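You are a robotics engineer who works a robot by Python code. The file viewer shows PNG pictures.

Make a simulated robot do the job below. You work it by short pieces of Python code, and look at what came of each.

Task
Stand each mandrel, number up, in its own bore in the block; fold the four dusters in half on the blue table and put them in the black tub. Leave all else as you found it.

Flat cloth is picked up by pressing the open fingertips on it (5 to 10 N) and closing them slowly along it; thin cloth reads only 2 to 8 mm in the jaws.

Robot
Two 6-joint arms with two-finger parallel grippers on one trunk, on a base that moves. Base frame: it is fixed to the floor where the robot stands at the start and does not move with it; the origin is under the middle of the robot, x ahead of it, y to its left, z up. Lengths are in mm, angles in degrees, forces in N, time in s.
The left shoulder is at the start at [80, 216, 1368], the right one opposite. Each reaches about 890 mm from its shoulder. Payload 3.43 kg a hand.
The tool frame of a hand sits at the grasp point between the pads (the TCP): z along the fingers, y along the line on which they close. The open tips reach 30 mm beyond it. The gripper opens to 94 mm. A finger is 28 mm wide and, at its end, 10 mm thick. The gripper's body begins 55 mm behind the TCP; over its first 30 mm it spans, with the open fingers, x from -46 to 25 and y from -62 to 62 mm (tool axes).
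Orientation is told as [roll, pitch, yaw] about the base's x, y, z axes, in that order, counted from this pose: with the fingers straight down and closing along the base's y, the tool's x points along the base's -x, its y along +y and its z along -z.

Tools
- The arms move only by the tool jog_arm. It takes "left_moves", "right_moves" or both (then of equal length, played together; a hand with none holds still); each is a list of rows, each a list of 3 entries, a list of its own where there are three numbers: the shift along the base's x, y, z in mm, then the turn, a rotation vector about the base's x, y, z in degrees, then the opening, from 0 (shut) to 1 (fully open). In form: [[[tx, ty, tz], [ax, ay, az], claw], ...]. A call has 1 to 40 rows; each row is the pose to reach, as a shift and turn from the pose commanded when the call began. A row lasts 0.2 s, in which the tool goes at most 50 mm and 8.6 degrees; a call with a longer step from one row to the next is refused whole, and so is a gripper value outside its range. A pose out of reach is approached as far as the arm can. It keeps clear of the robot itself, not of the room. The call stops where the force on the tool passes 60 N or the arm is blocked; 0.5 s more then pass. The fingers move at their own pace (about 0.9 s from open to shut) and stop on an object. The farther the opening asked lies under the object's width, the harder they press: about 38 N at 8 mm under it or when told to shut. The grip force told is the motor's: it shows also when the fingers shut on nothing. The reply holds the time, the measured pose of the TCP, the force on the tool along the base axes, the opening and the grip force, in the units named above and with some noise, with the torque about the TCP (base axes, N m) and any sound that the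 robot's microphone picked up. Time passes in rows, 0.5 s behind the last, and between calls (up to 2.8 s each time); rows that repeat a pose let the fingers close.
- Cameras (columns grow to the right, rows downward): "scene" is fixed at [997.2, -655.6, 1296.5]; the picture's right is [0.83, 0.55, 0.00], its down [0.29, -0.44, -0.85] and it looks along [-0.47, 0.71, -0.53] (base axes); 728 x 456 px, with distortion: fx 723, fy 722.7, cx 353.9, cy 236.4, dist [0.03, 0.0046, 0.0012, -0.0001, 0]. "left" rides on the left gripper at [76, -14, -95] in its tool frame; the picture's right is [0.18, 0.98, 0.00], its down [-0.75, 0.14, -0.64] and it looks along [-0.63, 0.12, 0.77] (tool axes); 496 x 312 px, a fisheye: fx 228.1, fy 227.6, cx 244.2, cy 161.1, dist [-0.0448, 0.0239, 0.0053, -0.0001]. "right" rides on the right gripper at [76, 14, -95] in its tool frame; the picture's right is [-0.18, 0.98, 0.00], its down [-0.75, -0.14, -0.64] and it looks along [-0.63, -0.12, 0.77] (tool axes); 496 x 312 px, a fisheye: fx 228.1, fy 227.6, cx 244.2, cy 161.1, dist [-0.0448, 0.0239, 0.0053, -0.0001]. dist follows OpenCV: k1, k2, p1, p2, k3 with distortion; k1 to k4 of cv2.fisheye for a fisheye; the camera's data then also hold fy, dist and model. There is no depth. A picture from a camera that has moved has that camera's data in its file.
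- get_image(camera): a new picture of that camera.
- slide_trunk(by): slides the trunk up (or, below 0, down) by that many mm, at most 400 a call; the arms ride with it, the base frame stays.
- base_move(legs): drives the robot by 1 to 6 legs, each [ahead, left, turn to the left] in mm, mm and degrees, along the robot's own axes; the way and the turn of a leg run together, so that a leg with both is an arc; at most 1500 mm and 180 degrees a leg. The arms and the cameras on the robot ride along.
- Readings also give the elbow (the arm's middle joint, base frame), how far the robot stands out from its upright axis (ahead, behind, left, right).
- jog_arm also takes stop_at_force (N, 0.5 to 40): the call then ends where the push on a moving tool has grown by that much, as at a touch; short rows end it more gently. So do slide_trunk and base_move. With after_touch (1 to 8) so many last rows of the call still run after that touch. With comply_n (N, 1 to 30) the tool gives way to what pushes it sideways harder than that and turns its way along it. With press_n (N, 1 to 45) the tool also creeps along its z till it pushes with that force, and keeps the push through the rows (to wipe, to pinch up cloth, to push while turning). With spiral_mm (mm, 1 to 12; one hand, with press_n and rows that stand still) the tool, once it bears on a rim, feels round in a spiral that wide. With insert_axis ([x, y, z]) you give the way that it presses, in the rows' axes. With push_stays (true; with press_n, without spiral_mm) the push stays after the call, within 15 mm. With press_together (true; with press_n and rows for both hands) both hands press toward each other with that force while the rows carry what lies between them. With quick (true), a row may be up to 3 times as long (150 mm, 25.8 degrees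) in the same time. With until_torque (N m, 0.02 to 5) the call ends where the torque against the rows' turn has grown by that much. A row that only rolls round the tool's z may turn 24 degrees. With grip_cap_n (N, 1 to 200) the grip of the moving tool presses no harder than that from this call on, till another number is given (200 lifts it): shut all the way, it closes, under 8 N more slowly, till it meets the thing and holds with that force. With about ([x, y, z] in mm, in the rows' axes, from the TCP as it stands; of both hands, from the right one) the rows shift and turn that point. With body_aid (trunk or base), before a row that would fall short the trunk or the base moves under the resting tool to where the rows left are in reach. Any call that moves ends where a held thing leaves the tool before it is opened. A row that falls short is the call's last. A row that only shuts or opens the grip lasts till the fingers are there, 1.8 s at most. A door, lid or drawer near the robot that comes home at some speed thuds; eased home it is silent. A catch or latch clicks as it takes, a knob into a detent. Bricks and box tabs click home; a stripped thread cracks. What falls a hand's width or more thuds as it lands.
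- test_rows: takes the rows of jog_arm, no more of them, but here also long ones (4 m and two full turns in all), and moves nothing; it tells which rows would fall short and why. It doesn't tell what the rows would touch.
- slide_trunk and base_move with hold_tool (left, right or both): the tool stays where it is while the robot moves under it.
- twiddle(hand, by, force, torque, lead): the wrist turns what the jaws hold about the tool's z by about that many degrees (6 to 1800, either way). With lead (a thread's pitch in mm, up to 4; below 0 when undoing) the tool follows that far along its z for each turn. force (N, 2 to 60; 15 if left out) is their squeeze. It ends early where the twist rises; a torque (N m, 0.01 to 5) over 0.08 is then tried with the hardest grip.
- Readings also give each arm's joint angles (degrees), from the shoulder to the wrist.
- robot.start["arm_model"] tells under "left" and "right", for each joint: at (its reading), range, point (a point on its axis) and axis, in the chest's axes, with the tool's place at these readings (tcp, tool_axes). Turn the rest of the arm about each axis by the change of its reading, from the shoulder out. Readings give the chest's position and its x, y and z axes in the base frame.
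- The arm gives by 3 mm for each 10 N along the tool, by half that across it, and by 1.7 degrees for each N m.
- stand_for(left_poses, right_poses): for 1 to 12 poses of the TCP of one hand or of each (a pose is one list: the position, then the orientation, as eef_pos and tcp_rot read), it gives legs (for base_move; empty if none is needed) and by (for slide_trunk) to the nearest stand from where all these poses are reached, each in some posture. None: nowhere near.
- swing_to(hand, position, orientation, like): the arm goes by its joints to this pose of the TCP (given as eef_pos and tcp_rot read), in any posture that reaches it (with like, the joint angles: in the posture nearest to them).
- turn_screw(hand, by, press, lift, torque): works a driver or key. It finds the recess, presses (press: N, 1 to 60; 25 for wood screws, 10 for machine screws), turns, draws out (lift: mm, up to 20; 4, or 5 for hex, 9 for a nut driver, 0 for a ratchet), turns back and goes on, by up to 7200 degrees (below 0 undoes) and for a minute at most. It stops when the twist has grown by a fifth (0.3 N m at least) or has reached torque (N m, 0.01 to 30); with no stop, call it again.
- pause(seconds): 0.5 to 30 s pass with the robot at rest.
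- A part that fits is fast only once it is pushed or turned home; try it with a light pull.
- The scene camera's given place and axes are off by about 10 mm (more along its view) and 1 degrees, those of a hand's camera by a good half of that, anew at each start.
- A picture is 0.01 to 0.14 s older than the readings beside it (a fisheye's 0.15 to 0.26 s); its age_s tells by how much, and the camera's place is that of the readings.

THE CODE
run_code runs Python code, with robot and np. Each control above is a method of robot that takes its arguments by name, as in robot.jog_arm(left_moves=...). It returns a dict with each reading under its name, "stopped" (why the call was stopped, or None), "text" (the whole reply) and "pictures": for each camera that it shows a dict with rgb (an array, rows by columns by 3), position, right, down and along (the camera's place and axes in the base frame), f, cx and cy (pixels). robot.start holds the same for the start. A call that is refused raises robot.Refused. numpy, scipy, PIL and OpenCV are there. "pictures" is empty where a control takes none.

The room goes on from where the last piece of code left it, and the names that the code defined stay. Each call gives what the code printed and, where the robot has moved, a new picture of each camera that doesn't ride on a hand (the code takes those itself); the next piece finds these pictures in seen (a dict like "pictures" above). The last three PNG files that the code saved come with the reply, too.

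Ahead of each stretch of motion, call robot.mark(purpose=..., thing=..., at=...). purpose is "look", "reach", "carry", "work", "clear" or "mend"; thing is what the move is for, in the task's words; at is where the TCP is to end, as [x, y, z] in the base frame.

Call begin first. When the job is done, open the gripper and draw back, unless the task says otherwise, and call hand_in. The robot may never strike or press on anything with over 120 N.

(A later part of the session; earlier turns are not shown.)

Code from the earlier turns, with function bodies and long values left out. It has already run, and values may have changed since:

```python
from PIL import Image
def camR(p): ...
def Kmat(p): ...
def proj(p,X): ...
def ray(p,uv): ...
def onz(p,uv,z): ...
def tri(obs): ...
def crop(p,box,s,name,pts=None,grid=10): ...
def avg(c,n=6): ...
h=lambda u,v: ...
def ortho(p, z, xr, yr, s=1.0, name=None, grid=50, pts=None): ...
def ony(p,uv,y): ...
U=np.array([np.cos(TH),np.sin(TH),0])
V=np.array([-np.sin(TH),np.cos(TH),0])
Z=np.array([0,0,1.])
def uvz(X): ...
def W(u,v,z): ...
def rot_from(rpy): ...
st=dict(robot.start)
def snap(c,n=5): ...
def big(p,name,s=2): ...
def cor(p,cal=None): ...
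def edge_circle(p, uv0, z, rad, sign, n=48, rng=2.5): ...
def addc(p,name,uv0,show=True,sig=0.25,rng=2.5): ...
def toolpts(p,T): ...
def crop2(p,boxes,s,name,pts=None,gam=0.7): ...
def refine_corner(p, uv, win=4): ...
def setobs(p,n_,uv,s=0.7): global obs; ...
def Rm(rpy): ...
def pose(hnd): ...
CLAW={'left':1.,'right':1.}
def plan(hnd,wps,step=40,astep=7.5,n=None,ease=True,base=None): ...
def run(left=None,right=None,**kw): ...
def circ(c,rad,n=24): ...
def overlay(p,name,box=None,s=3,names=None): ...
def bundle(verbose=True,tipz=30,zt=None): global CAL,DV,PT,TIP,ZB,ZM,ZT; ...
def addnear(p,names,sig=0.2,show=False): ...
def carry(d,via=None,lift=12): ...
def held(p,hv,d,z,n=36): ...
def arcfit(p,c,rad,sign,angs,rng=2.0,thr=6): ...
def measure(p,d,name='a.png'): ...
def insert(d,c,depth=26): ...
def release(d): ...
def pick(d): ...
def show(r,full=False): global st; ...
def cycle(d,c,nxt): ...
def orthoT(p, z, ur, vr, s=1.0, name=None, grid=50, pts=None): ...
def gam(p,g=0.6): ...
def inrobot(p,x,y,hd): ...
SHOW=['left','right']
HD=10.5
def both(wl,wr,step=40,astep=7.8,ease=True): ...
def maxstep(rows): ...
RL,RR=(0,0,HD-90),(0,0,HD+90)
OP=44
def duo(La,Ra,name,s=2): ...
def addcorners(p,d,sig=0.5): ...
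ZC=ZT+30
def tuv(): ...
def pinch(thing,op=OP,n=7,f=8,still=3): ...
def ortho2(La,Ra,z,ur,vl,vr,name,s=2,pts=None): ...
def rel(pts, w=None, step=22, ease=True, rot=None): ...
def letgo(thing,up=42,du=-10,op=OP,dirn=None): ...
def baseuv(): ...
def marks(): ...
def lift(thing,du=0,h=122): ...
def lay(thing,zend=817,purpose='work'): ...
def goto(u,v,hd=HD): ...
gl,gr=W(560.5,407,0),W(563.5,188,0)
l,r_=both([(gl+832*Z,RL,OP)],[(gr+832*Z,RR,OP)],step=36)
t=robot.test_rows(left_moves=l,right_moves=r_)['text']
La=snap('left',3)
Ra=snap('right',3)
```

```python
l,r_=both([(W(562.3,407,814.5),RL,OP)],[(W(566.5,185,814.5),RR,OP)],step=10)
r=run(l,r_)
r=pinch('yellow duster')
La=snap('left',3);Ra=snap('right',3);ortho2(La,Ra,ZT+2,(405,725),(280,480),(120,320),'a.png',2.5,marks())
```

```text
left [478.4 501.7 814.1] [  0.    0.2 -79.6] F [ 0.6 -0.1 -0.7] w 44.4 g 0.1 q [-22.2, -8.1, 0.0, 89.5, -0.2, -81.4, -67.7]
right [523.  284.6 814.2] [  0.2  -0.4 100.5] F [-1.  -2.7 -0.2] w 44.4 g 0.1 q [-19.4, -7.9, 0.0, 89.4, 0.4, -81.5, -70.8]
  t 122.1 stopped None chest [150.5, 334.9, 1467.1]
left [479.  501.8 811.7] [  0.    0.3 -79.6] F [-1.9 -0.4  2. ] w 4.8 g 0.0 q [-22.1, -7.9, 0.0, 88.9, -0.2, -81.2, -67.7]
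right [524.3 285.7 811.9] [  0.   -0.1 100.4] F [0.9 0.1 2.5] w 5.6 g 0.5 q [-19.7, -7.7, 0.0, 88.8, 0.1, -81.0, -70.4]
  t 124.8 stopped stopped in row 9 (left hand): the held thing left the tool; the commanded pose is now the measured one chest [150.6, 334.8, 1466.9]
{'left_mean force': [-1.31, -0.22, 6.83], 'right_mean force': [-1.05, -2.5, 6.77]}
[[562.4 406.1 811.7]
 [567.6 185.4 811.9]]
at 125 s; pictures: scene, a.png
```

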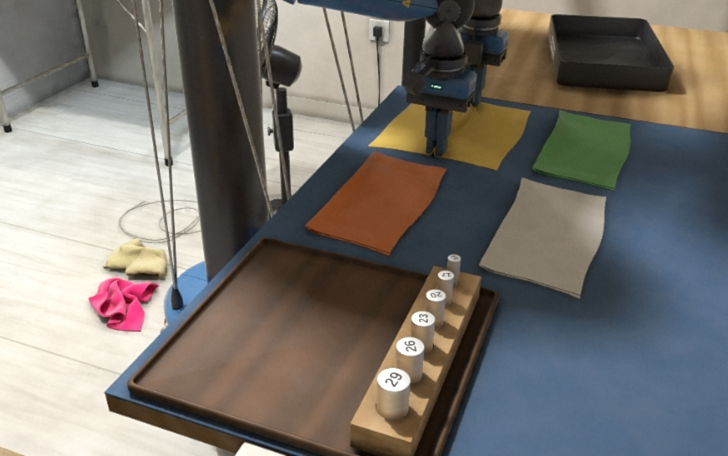

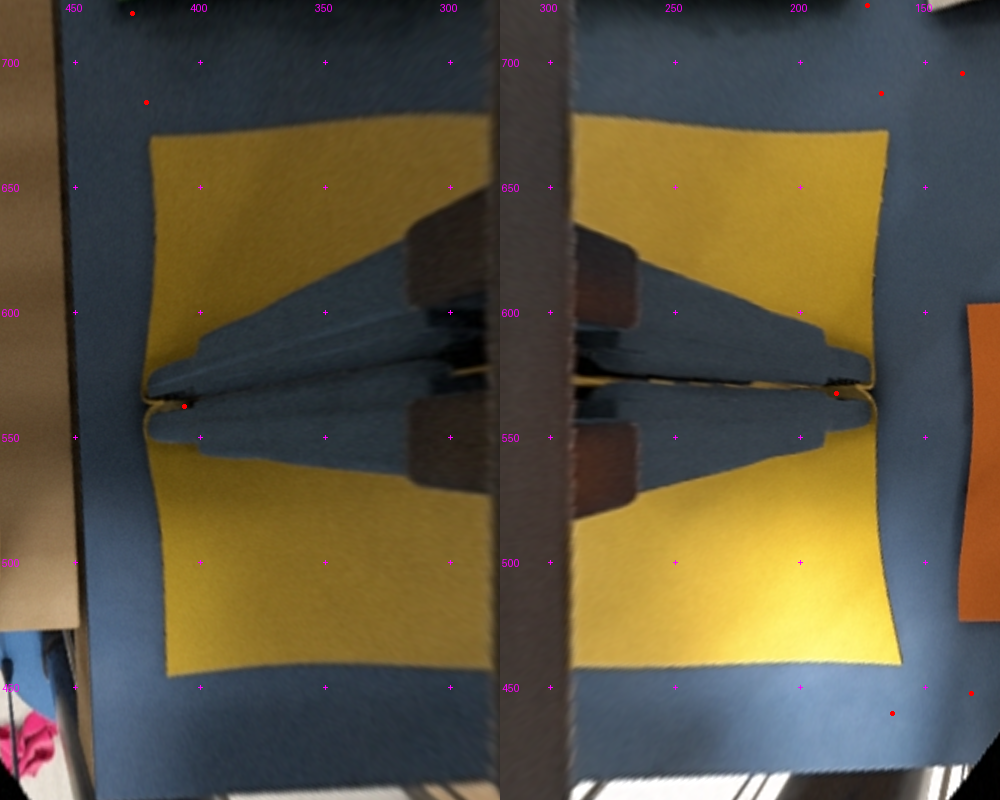

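```python
robot.mark(purpose='work',thing='yellow duster',at=list(st['right_eef_pos']))
rows=[[[0,0,0],[0,0,0],0.]]
r=run(rows,rows)
if all(1.5<r[k+'_gripper_width']<4 and r[k+'_gripper_force']>25 for k in SHOW):
    r=lift('yellow duster',du=60,h=121)
    Sa=snap('scene',2); crop(Sa,(380,0,600,200),3,'a.png')
    if not r['stopped'] and min(r['left_gripper_width'],r['right_gripper_width'])>1.2: r=lay('yellow duster')
La=snap('left',2);Ra=snap('right',2);duo(La,Ra,'b.png',1.6)
```

```text
left [479.  501.8 811.9] [  0.    0.3 -79.6] F [-0.7  0.   0.3] w 2.4 g 38.0 q [-22.2, -7.9, 0.0, 88.9, -0.2, -81.1, -67.7]
right [524.3 285.7 812.1] [ -0.1  -0.1 100.4] F [1.5 0.2 0.9] w 2.4 g 38.3 q [-19.7, -7.7, 0.0, 88.8, 0.1, -81.0, -70.4]
  t 125.5 stopped None chest [150.5, 335.0, 1467.1]
{'left_mean force': [-0.95, -0.18, 0.59], 'right_mean force': [1.36, 0.11, 1.23]}
left [538.2 512.6 932.3] [ -0.1   0.3 -79.6] F [-0.7  0.6 -0.3] w 2.4 g 37.6 q [-18.5, -0.6, 0.0, 103.2, -0.2, -102.8, -71.5]
right [584.3 296.5 932.6] [  0.   -0.1 100.4] F [-0.7 -2.3 -1.3] w 2.4 g 38.0 q [-16.4, -0.2, 0.0, 102.8, 0.1, -102.5, -73.7]
  t 128.0 stopped None chest [151.1, 335.1, 1467.1]
[[622.6 405.9 932.3]
 [628.5 185.1 932.6]]
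left [412.1 489.2 816.9] [  0.1   0.2 -79.6] F [ 1.3 -0.1  0.6] w 2.4 g 37.9 q [-28.6, -17.6, 0.0, 98.2, -0.3, -80.6, -61.2]
right [457.9 273.2 817.4] [ -0.2  -0.1 100.4] F [ 2.1 -2.6 -1.6] w 2.4 g 38.2 q [-25.3, -17.7, 0.0, 98.3, 0.0, -80.4, -64.8]
  t 131.9 stopped None chest [150.8, 335.0, 1467.1]
[[494.3 405.9 816.9]
 [500.  185.2 817.4]]
at 132 s; pictures: scene, a.png, b.png
```

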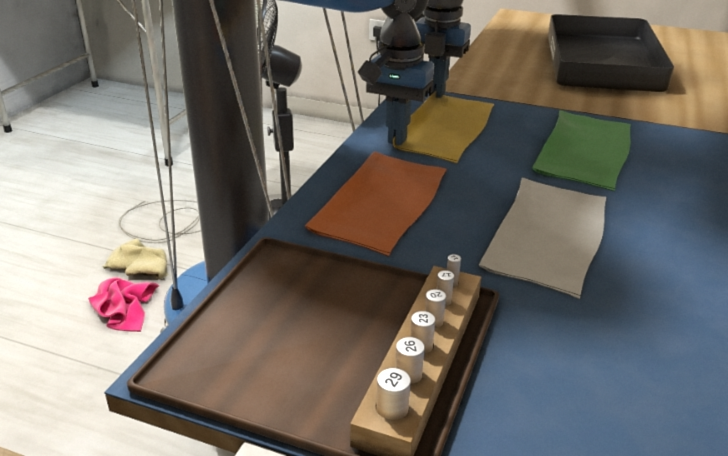

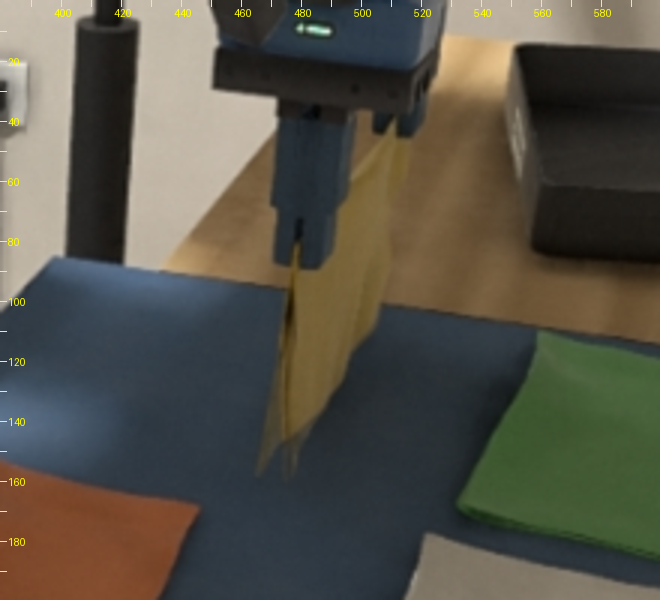

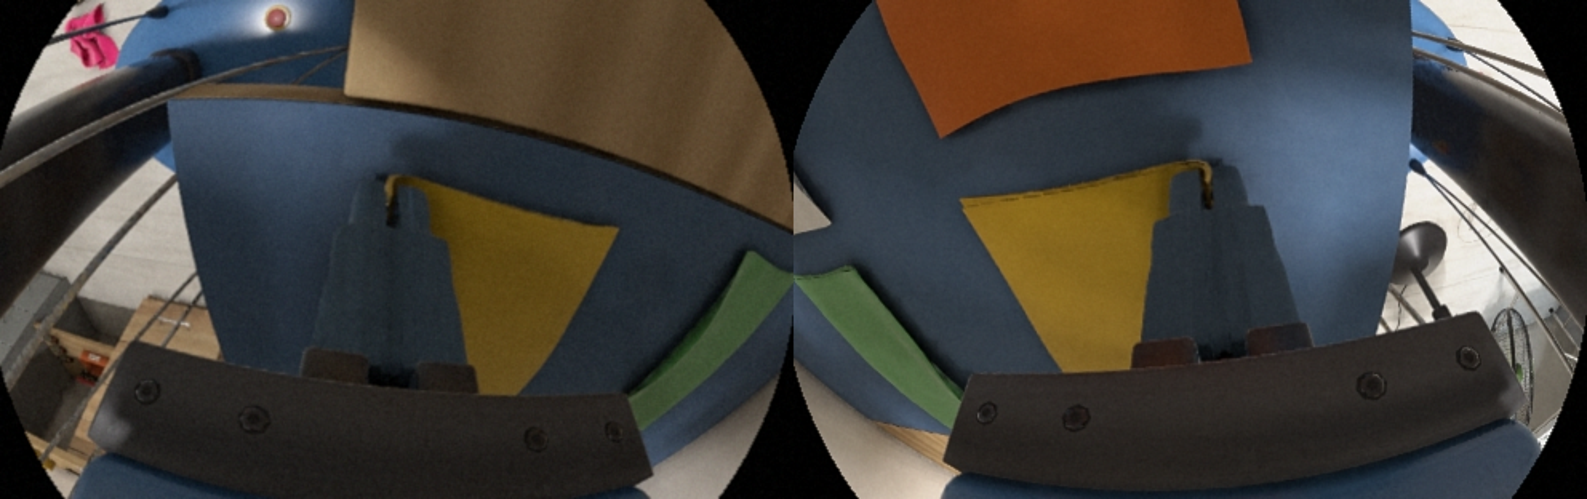

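```python
r=letgo('yellow duster')
LY=snap('left',3);RY=snap('right',3)
ortho2(LY,RY,ZT+4,(420,660),(260,480),(120,340),'a.png',3)
Sa=snap('scene',5); crop(Sa,(290,70,660,310),4,'b.png')
```

```text
left [401.9 487.8 859. ] [  0.1   0.2 -79.6] F [ 0.2 -0.3 -1. ] w 44.4 g 0.1 q [-29.8, -20.4, 0.0, 108.0, -0.3, -87.6, -60.1]
right [447.3 271.1 859.2] [ -0.2  -0.1 100.4] F [ 0.7 -1.8 -1.3] w 44.4 g 0.1 q [-26.4, -20.6, 0.0, 108.1, 0.0, -87.3, -63.7]
  t 134.0 stopped None chest [150.3, 335.0, 1467.1]
[[484.1 406.4 859. ]
 [489.2 185.  859.2]]
at 134 s; pictures: scene, a.png, b.png
```

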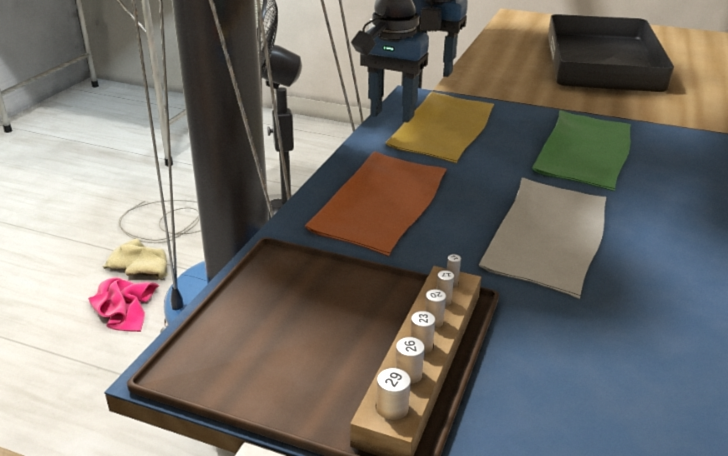

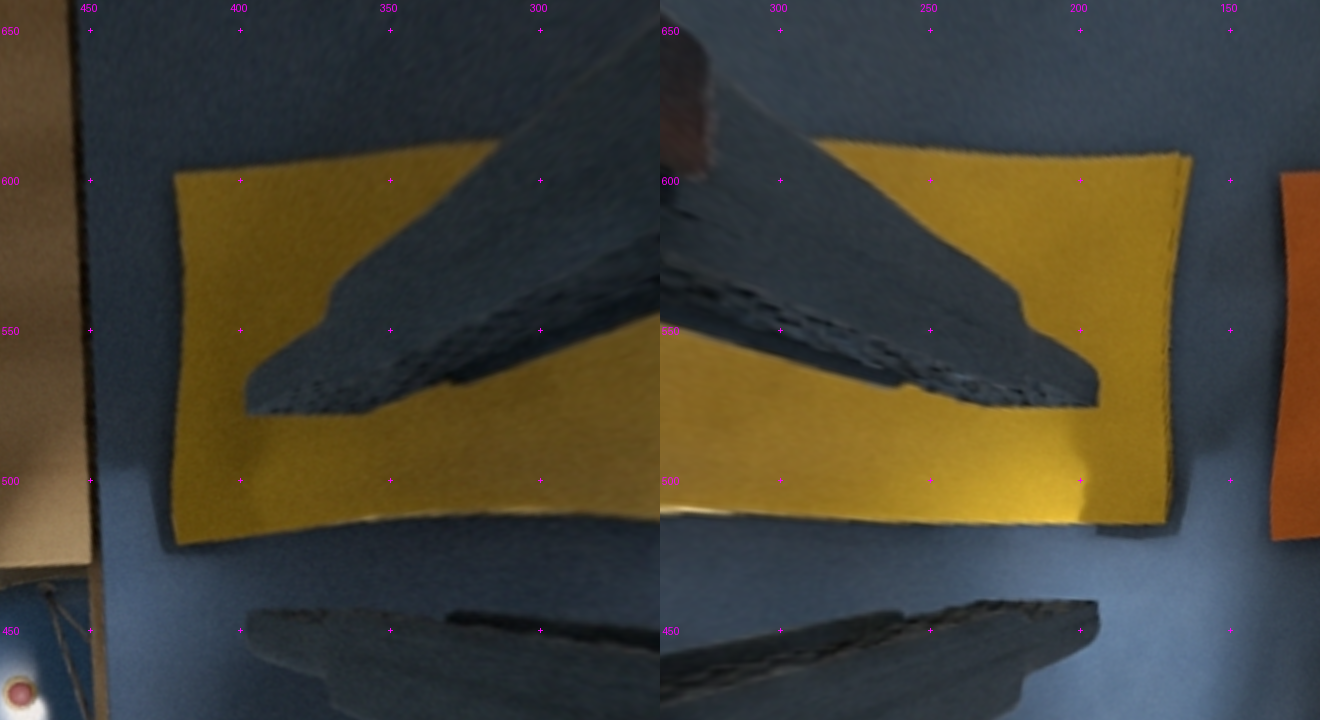

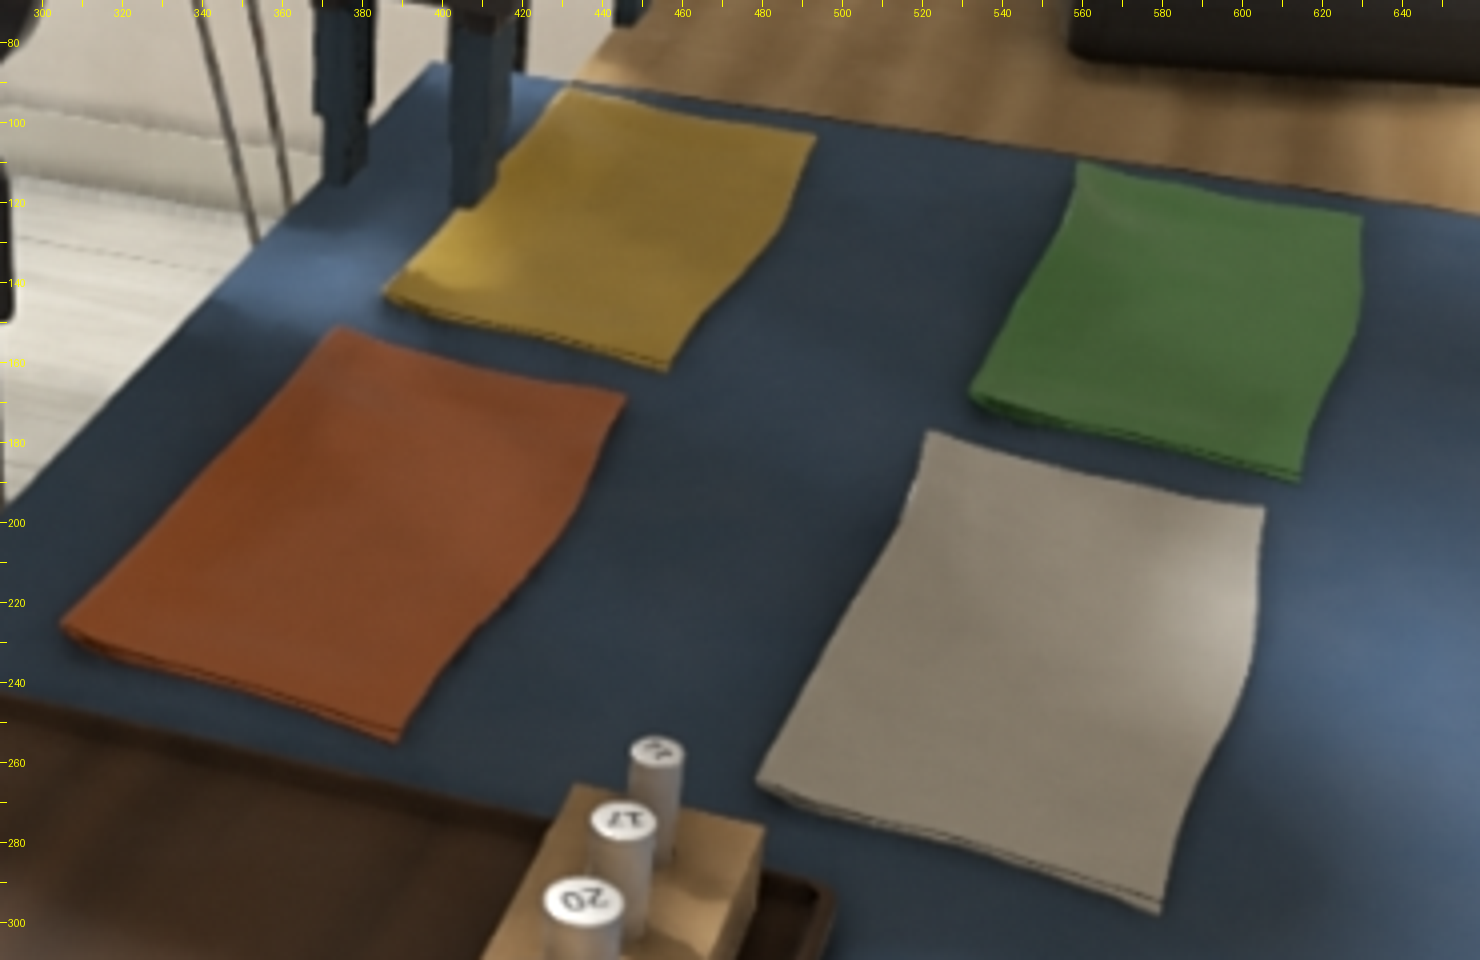

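```python
OP2=28
def astride(thing,pl,pr,via=True):
    gl,gr=W(pl[0]+3,pl[1],0),W(pr[0]+3,pr[1],0)
    cl,cr=pose('left')[0]*[1,1,0],pose('right')[0]*[1,1,0]
    l,r_=both([(gl*.92+.08*cl+846*Z,RL,OP2),(gl+830*Z,RL,OP2),(gl+817*Z,RL,OP2)],[(gr*.92+.08*cr+846*Z,RR,OP2),(gr+830*Z,RR,OP2),(gr+817*Z,RR,OP2)],step=34)
    t=robot.test_rows(left_moves=l,right_moves=r_)['text']; assert t.startswith('every'),t
    robot.mark(purpose='reach',thing=thing,at=(gr+ZC*Z).tolist())
    r=run(l,r_); print(tuv()); return r
def zoom(name):
    La=snap('left',4);Ra=snap('right',4)
    for p in(La,Ra): p['rgb']=np.clip(255*(p['rgb']/255.)**.75,0,255).astype(np.uint8)
    a=np.hstack([La['rgb'][70:190,180:320],Ra['rgb'][70:190,190:330]]); Image.fromarray(a).resize((a.shape[1]*5,a.shape[0]*5),Image.BICUBIC).save(name); return La,Ra
r=astride('green duster',(720,415),(723.5,198))
```

```text
left [636.1 539.3 816.8] [ -0.3   0.  -79.6] F [-1.  -1.3  0.7] w 28.4 g 0.0 q [-13.1, 18.1, 0.0, 58.1, 0.0, -76.4, -76.7]
right [679.3 326.9 816.5] [  0.1  -0.3 100.4] F [ 1.5 -1.2  0.5] w 27.2 g 0.1 q [-14.3, 19.4, 0.0, 56.0, 0.3, -75.4, -75.9]
  t 136.4 stopped None chest [150.7, 335.0, 1467.1]
[[723.7 414.3 816.8]
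 [727.5 197.6 816.5]]
at 136 s; pictures: scene
```

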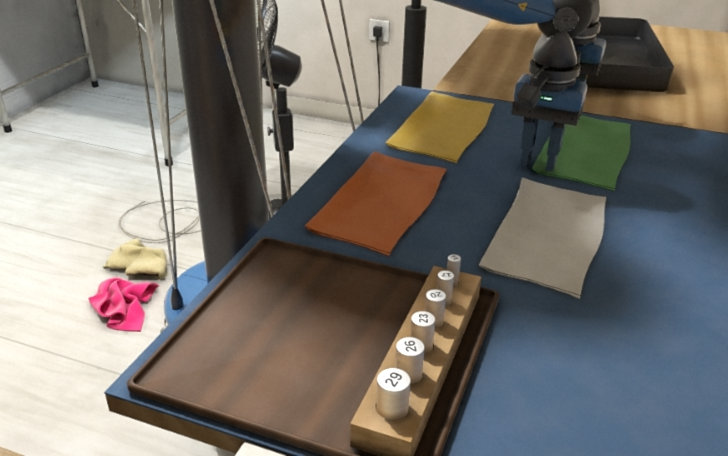

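```python
La,Ra=zoom('a.png'); ortho2(La,Ra,ZT+5,(660,870),(320,470),(140,290),'b.png',4,list(tuv()))
```

```text
at 136 s; pictures: a.png, b.png
```

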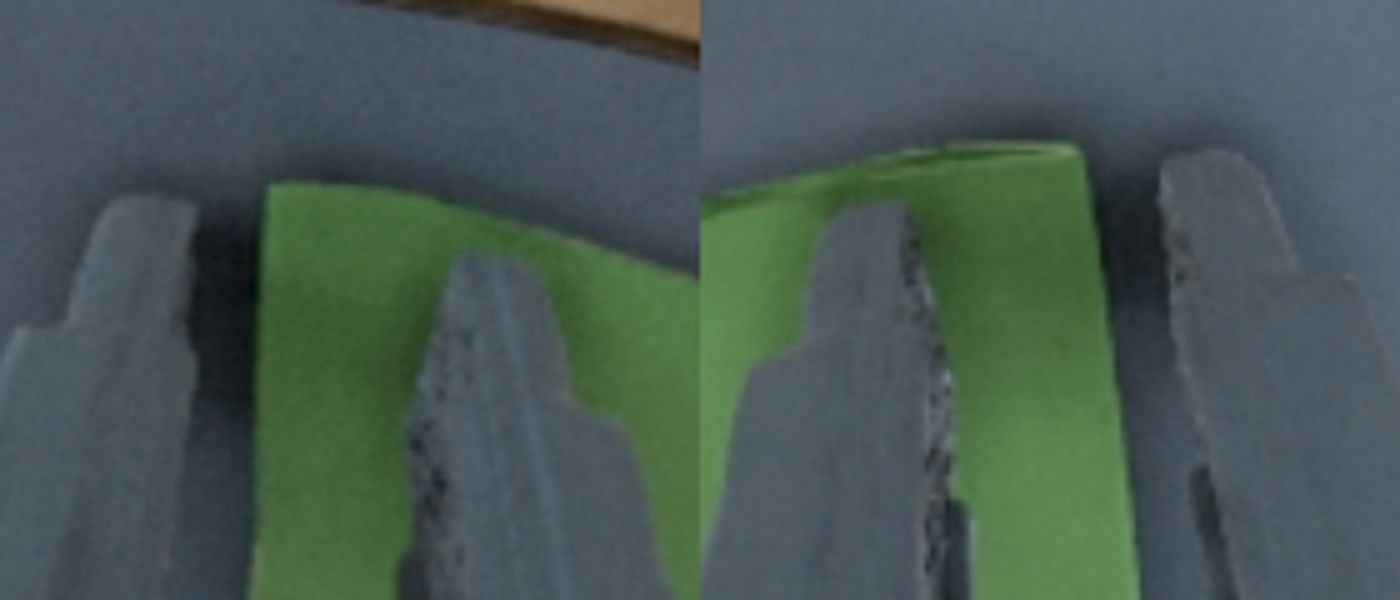

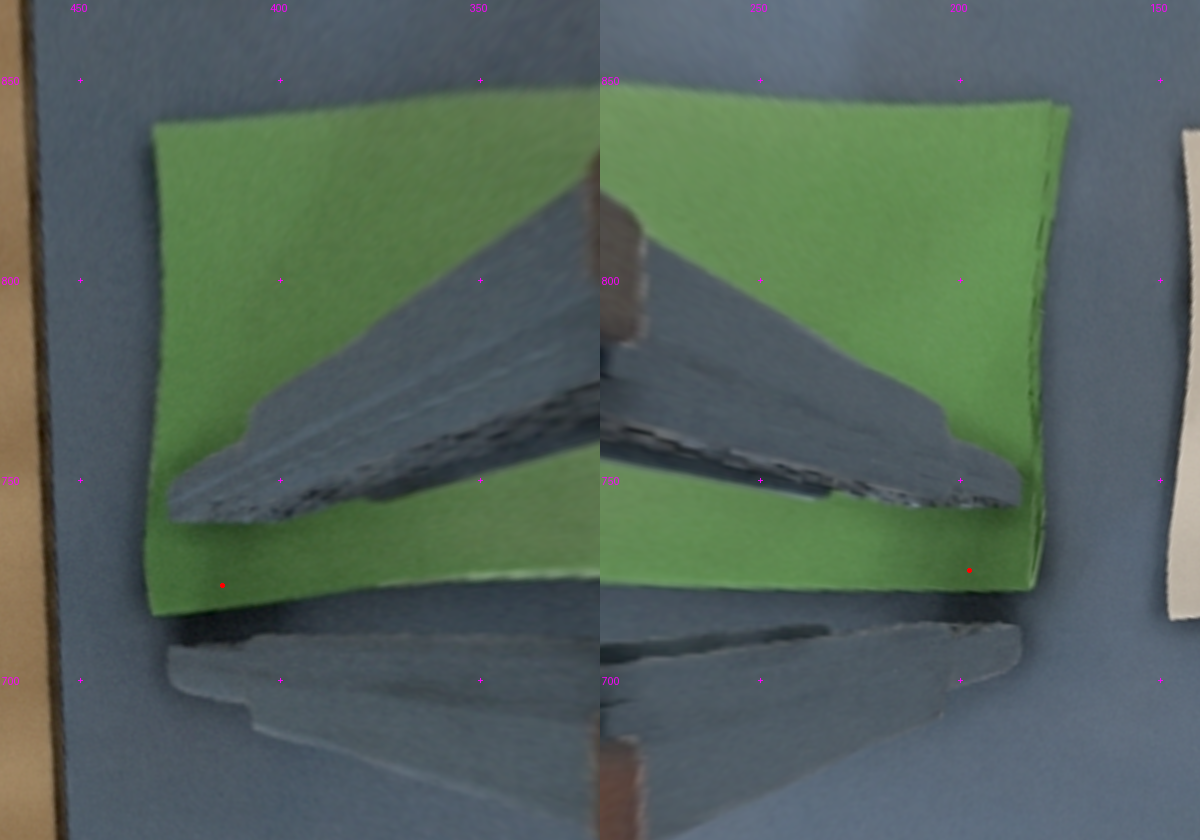

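```python
def scoop(thing,d0=(0,0),f=6.5):
    robot.mark(purpose='reach',thing=thing,at=(pose('right')[0]+13*U-4*Z).tolist())
    def rows(d): return [[((d+s)*U).tolist(),[0,0,0],w/94] for s,w in[(0,OP2)]*3+[(3.5,21),(7,14),(10.5,7),(13,0),(13,0)]]
    r=run(rows(d0[0]),rows(d0[1]),press_n=f); print(tuv()); return r
r=scoop('green duster',(-2,-2))
La,Ra=zoom('a.png'); ortho2(La,Ra,ZT+5,(660,870),(320,470),(140,290),'b.png',4,list(tuv()))
```

```text
left [643.3 540.5 816.3] [ -0.2   0.2 -79.5] F [-4.8 -2.5  7.9] w 6.0 g 20.0 q [-12.9, 20.3, 0.0, 54.3, -0.1, -74.9, -76.8]
right [686.8 328.8 812.5] [  0.3   0.2 100.4] F [-4.5 -1.7  9.5] w 0.0 g 21.0 q [-14.2, 22.4, 0.0, 50.1, -0.1, -73.0, -75.8]
  t 138.5 stopped None chest [146.5, 334.1, 1467.1]
[[731.  414.2 816.3]
 [735.2 198.1 812.5]]
at 138 s; pictures: scene, a.png, b.png
```

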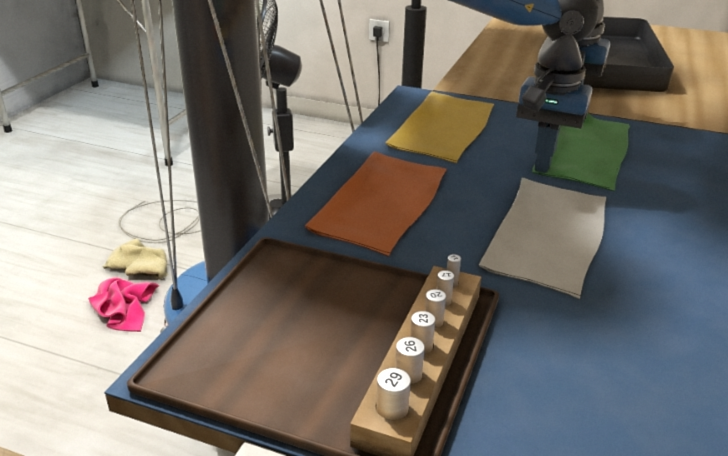

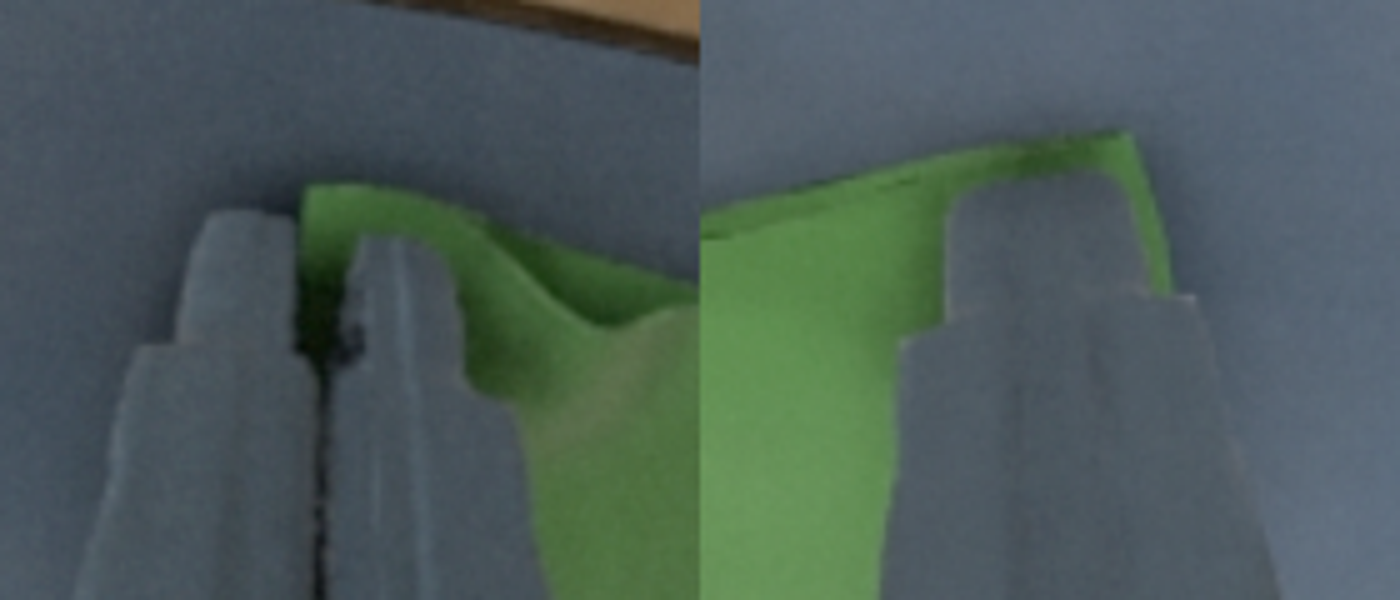

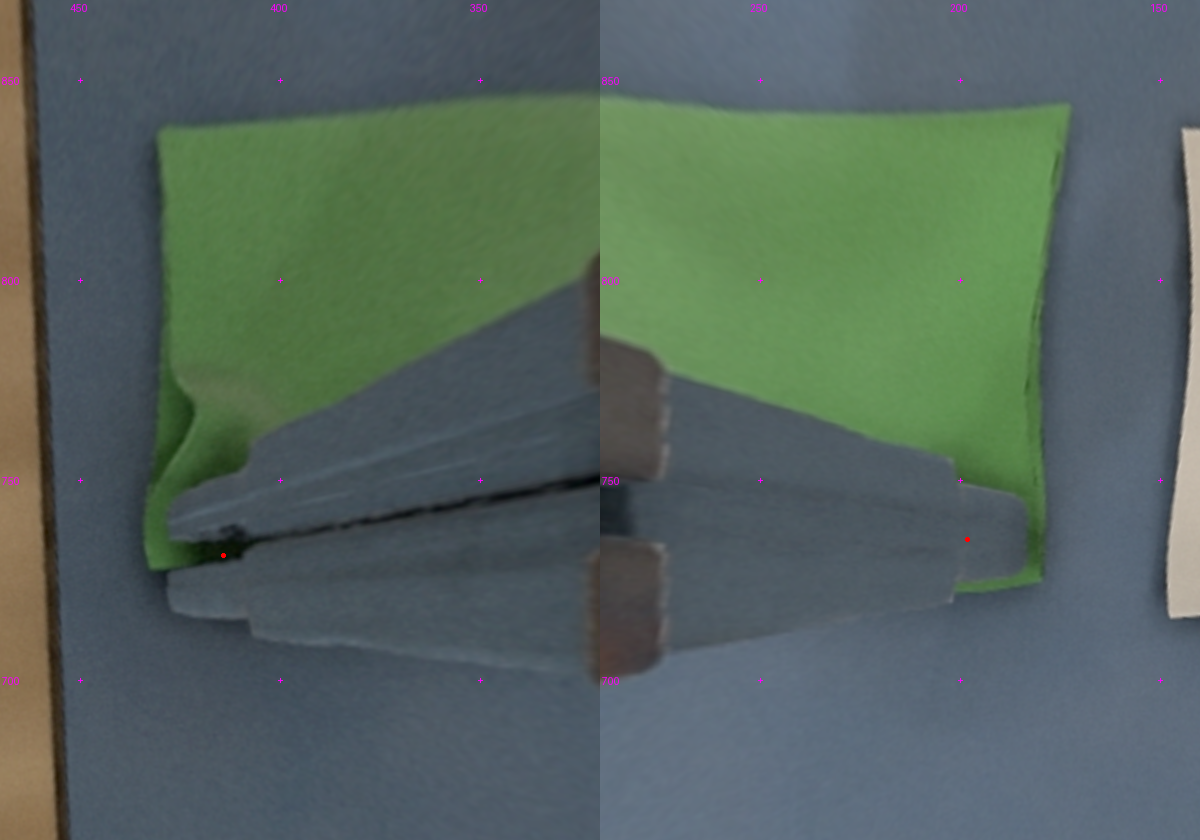

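```python
RF=(0,0,HD); OP3=36
gl,gr=W(728,404,0),W(731,209,0)
robot.mark(purpose='mend',thing='green duster',at=(gr+845*Z).tolist())
pl,pr=pose('left')[0],pose('right')[0]
def two(wl,wr,pre,**k):
    l,r_=both(wl,wr,**k); return pre+l,pre+r_
pre=[[[0,0,2],[0,0,0],14/94],[[0,0,6],[0,0,0],26/94],[[0,0,14],[0,0,0],30/94]]
base_l=(pl,pose('left')[1]); CLAW['left']=CLAW['right']=30/94
l,r_=both([(pl+16*Z,None,30),(pl*[1,1,0]*.7+.3*gl+843*Z,(0,0,HD-70),OP3),(gl+845*Z,RF,OP3)],[(pr+16*Z,None,30),(pr*[1,1,0]*.7+.3*gr+843*Z,(0,0,HD+70),OP3),(gr+845*Z,RF,OP3)],step=30)
l=pre+[a for a in l if a[0][2]>16];r_=pre+r_[len(r_)-(len(l)-3):]
print(len(l),maxstep(l),maxstep(r_)); t=robot.test_rows(left_moves=l,right_moves=r_)['text']; print(t)
# is the closed-up pose reachable without the hands meeting?
a,b=both([(W(728,388,812),RF,0)],[(W(731,226,812),RF,0)]); print(robot.test_rows(left_moves=a,right_moves=b)['text'])
a,b=both([(W(728,382,812),RF,0)],[(W(731,232,812),RF,0)]); print(robot.test_rows(left_moves=a,right_moves=b)['text'])
if t.startswith('every'): run(l,r_); print(tuv())
```

```text
18 (np.float64(8.0), np.float64(8.4)) (np.float64(8.0), np.float64(8.3))
every row is in reach
every row is in reach
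every row is in reach
left [645.8 531.1 841. ] [ 0.3 -0.2 10.7] F [-0.1 -1.1 -0.4] w 36.8 g 0.0 q [-14.3, 18.2, 0.0, 62.4, -0.3, -80.5, 14.8]
right [683.4 339.1 841. ] [-0.2 -0.1 10.4] F [ 0.7 -1.8 -1.7] w 35.6 g 0.0 q [-15.7, 19.4, 0.0, 60.7, -0.2, -80.0, 15.6]
  t 142.5 stopped None chest [150.9, 335.1, 1467.1]
[[731.8 404.5 841. ]
 [733.8 208.9 841. ]]
at 143 s; pictures: scene
```

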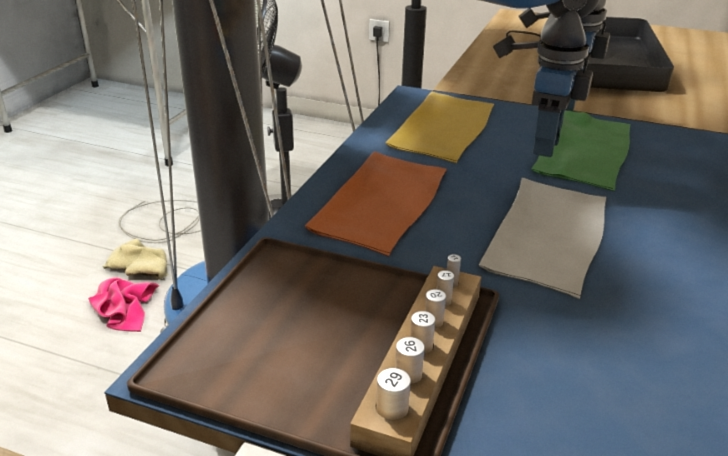

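```python
La=snap('left',4);Ra=snap('right',4)
ortho2(La,Ra,ZT+5,(660,870),(290,470),(140,320),'a.png',3.5,list(tuv()))
duo(La,Ra,'b.png',1.6)
Sa=snap('scene',5); crop(Sa,(490,70,680,220),6,'c.png')
```

```text
at 143 s; pictures: a.png, b.png, c.png
```

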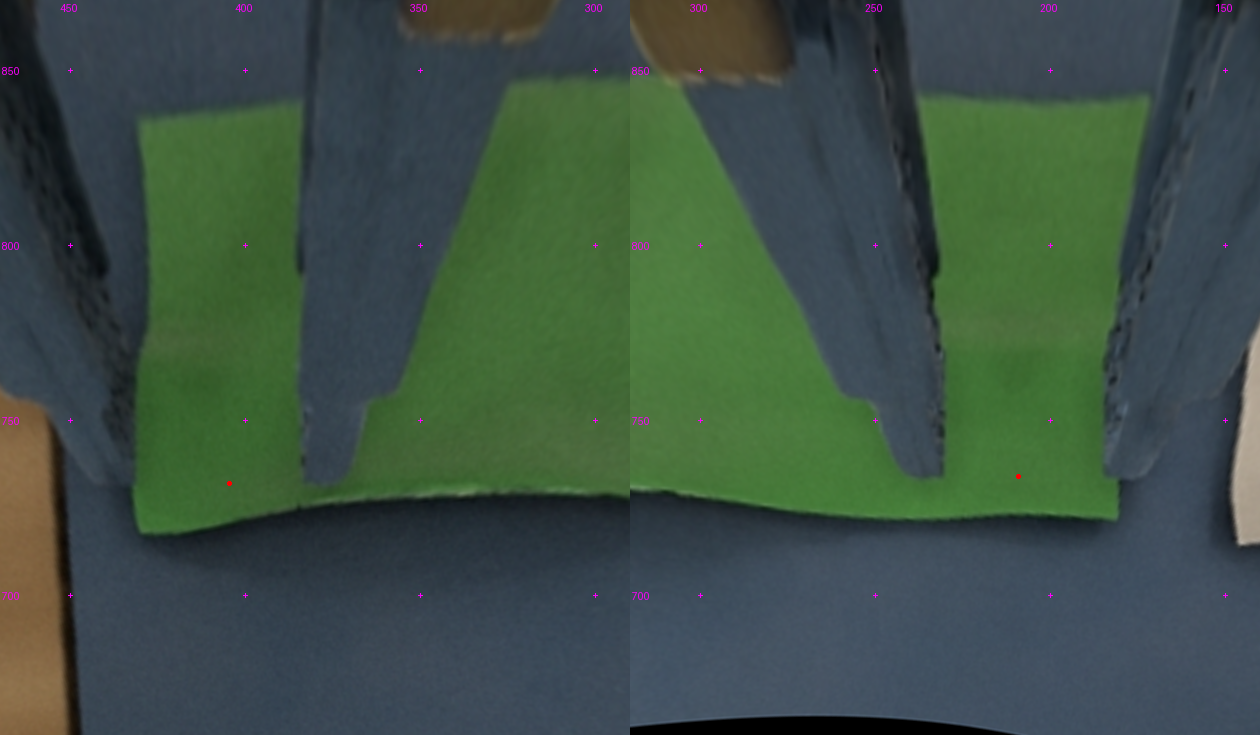

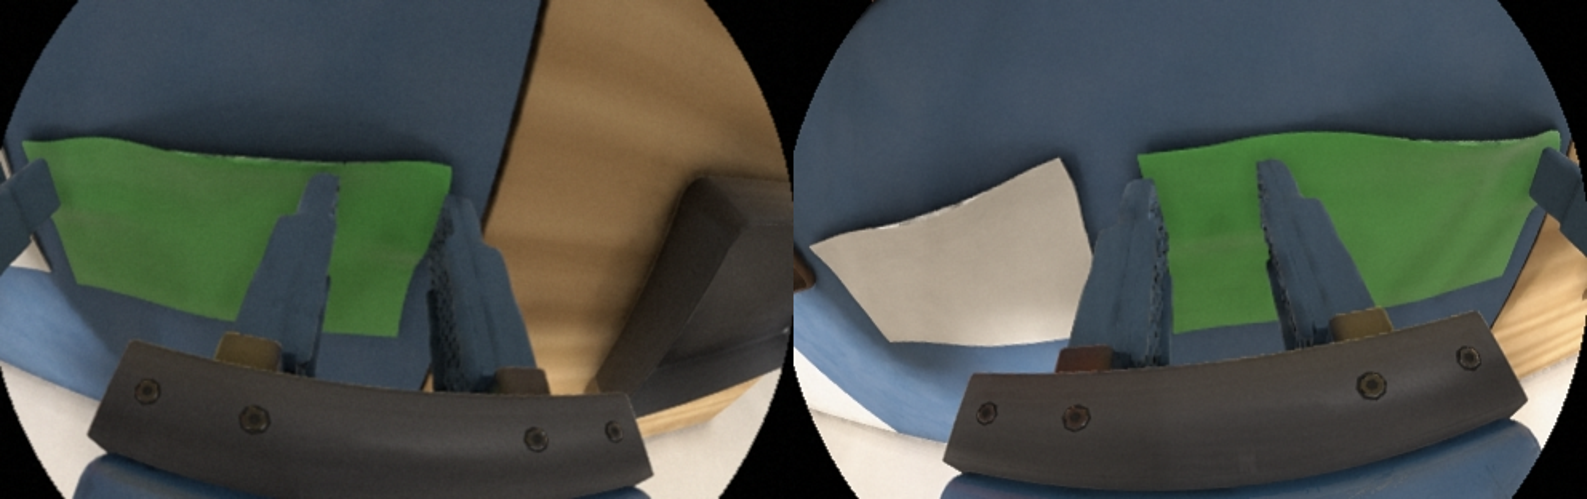

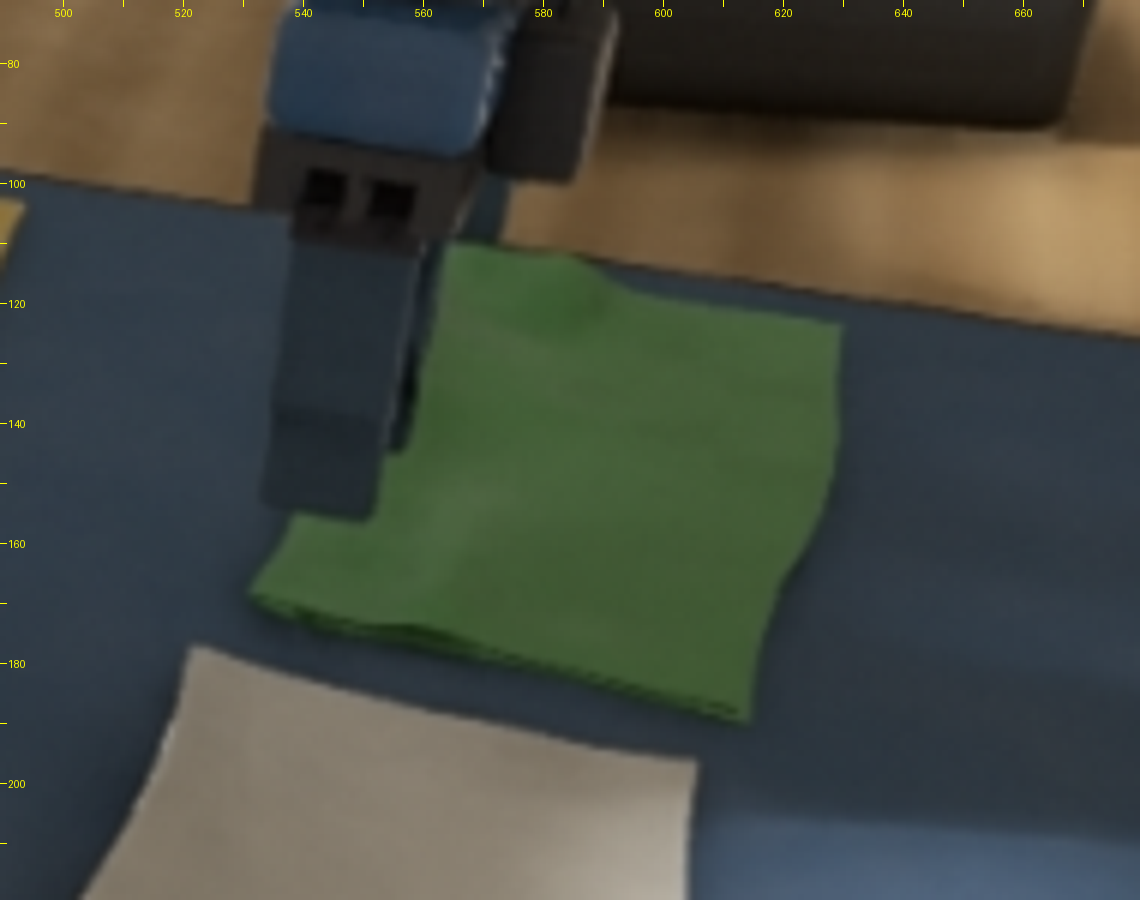

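```python
def down(thing,pl,pr,z=816):
    gl,gr=W(*pl,z),W(*pr,z)
    l,r_=both([(gl,RF,OP3)],[(gr,RF,OP3)],step=12)
    robot.mark(purpose='reach',thing=thing,at=(gr-3*Z).tolist()); r=run(l,r_); print(tuv()); return r
def gather(thing,f=7.5,w0=OP3,still=3):
    robot.mark(purpose='reach',thing=thing,at=(pose('right')[0]+w0/2*V-3*Z).tolist())
    n=max(2,int(round(w0/5.2))); ws=np.linspace(w0,0,n+1)[1:]
    seq=[(0,w0)]*still+[(min((w0-w)/2+1,w0/2-1),w) for w in ws]; seq+=[seq[-1]]*2
    def rows(sg): return [[(sg*s*V).tolist(),[0,0,0],float(w/94)] for s,w in seq]
    r=run(rows(-1),rows(1),press_n=f); print(tuv()); return r
down('green duster',(729.5,401),(731.5,211))
r=gather('green duster')
```

```text
left [644.2 527.2 816.4] [-0.1  0.2 10.2] F [ 0.3  0.5 -0.4] w 33.6 g 0.0 q [-14.6, 19.8, 0.0, 55.3, 0.1, -75.3, 14.5]
right [680.3 341.5 816.1] [-0.2 -0.1 10.5] F [ 1.3 -0.3  0.4] w 35.6 g 0.0 q [-16.1, 20.9, 0.0, 53.6, -0.2, -74.4, 16.0]
  t 143.7 stopped None chest [150.7, 335.1, 1467.1]
[[729.5 401.  816.4]
 [731.1 211.8 816.1]]
left [646.8 510.4 812. ] [ 0.2  0.  10.6] F [-0.6  2.9  7.6] w 2.0 g 38.2 q [-16.7, 21.4, 0.0, 51.7, -0.1, -73.3, 17.0]
right [678.2 356.3 812.3] [-0.5 -0.4 10.8] F [-0.6 -8.5  9.9] w 8.4 g 17.3 q [-18.0, 22.7, 0.0, 49.9, -0.6, -72.4, 17.7]
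  t 151.2 stopped None chest [148.5, 334.2, 1467.2]
{'left_mean force': [-1.62, 2.03, 7.05], 'right_mean force': [0.06, -7.76, 7.21]}
[[729.  384.  812. ]
 [731.8 226.7 812.3]]
at 151 s; pictures: scene
```

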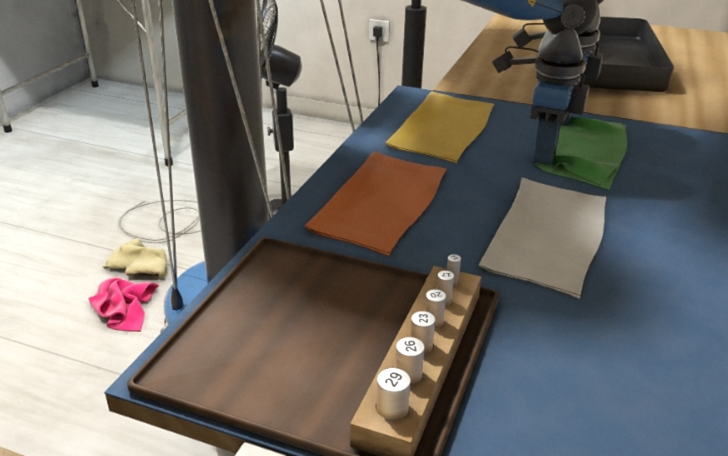

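```python
La,Ra=zoom('a.png'); duo(La,Ra,'b.png',1.6)
Sa=snap('scene',5); crop(Sa,(490,70,680,220),6,'c.png')
```

```text
at 151 s; pictures: a.png, b.png, c.png
```

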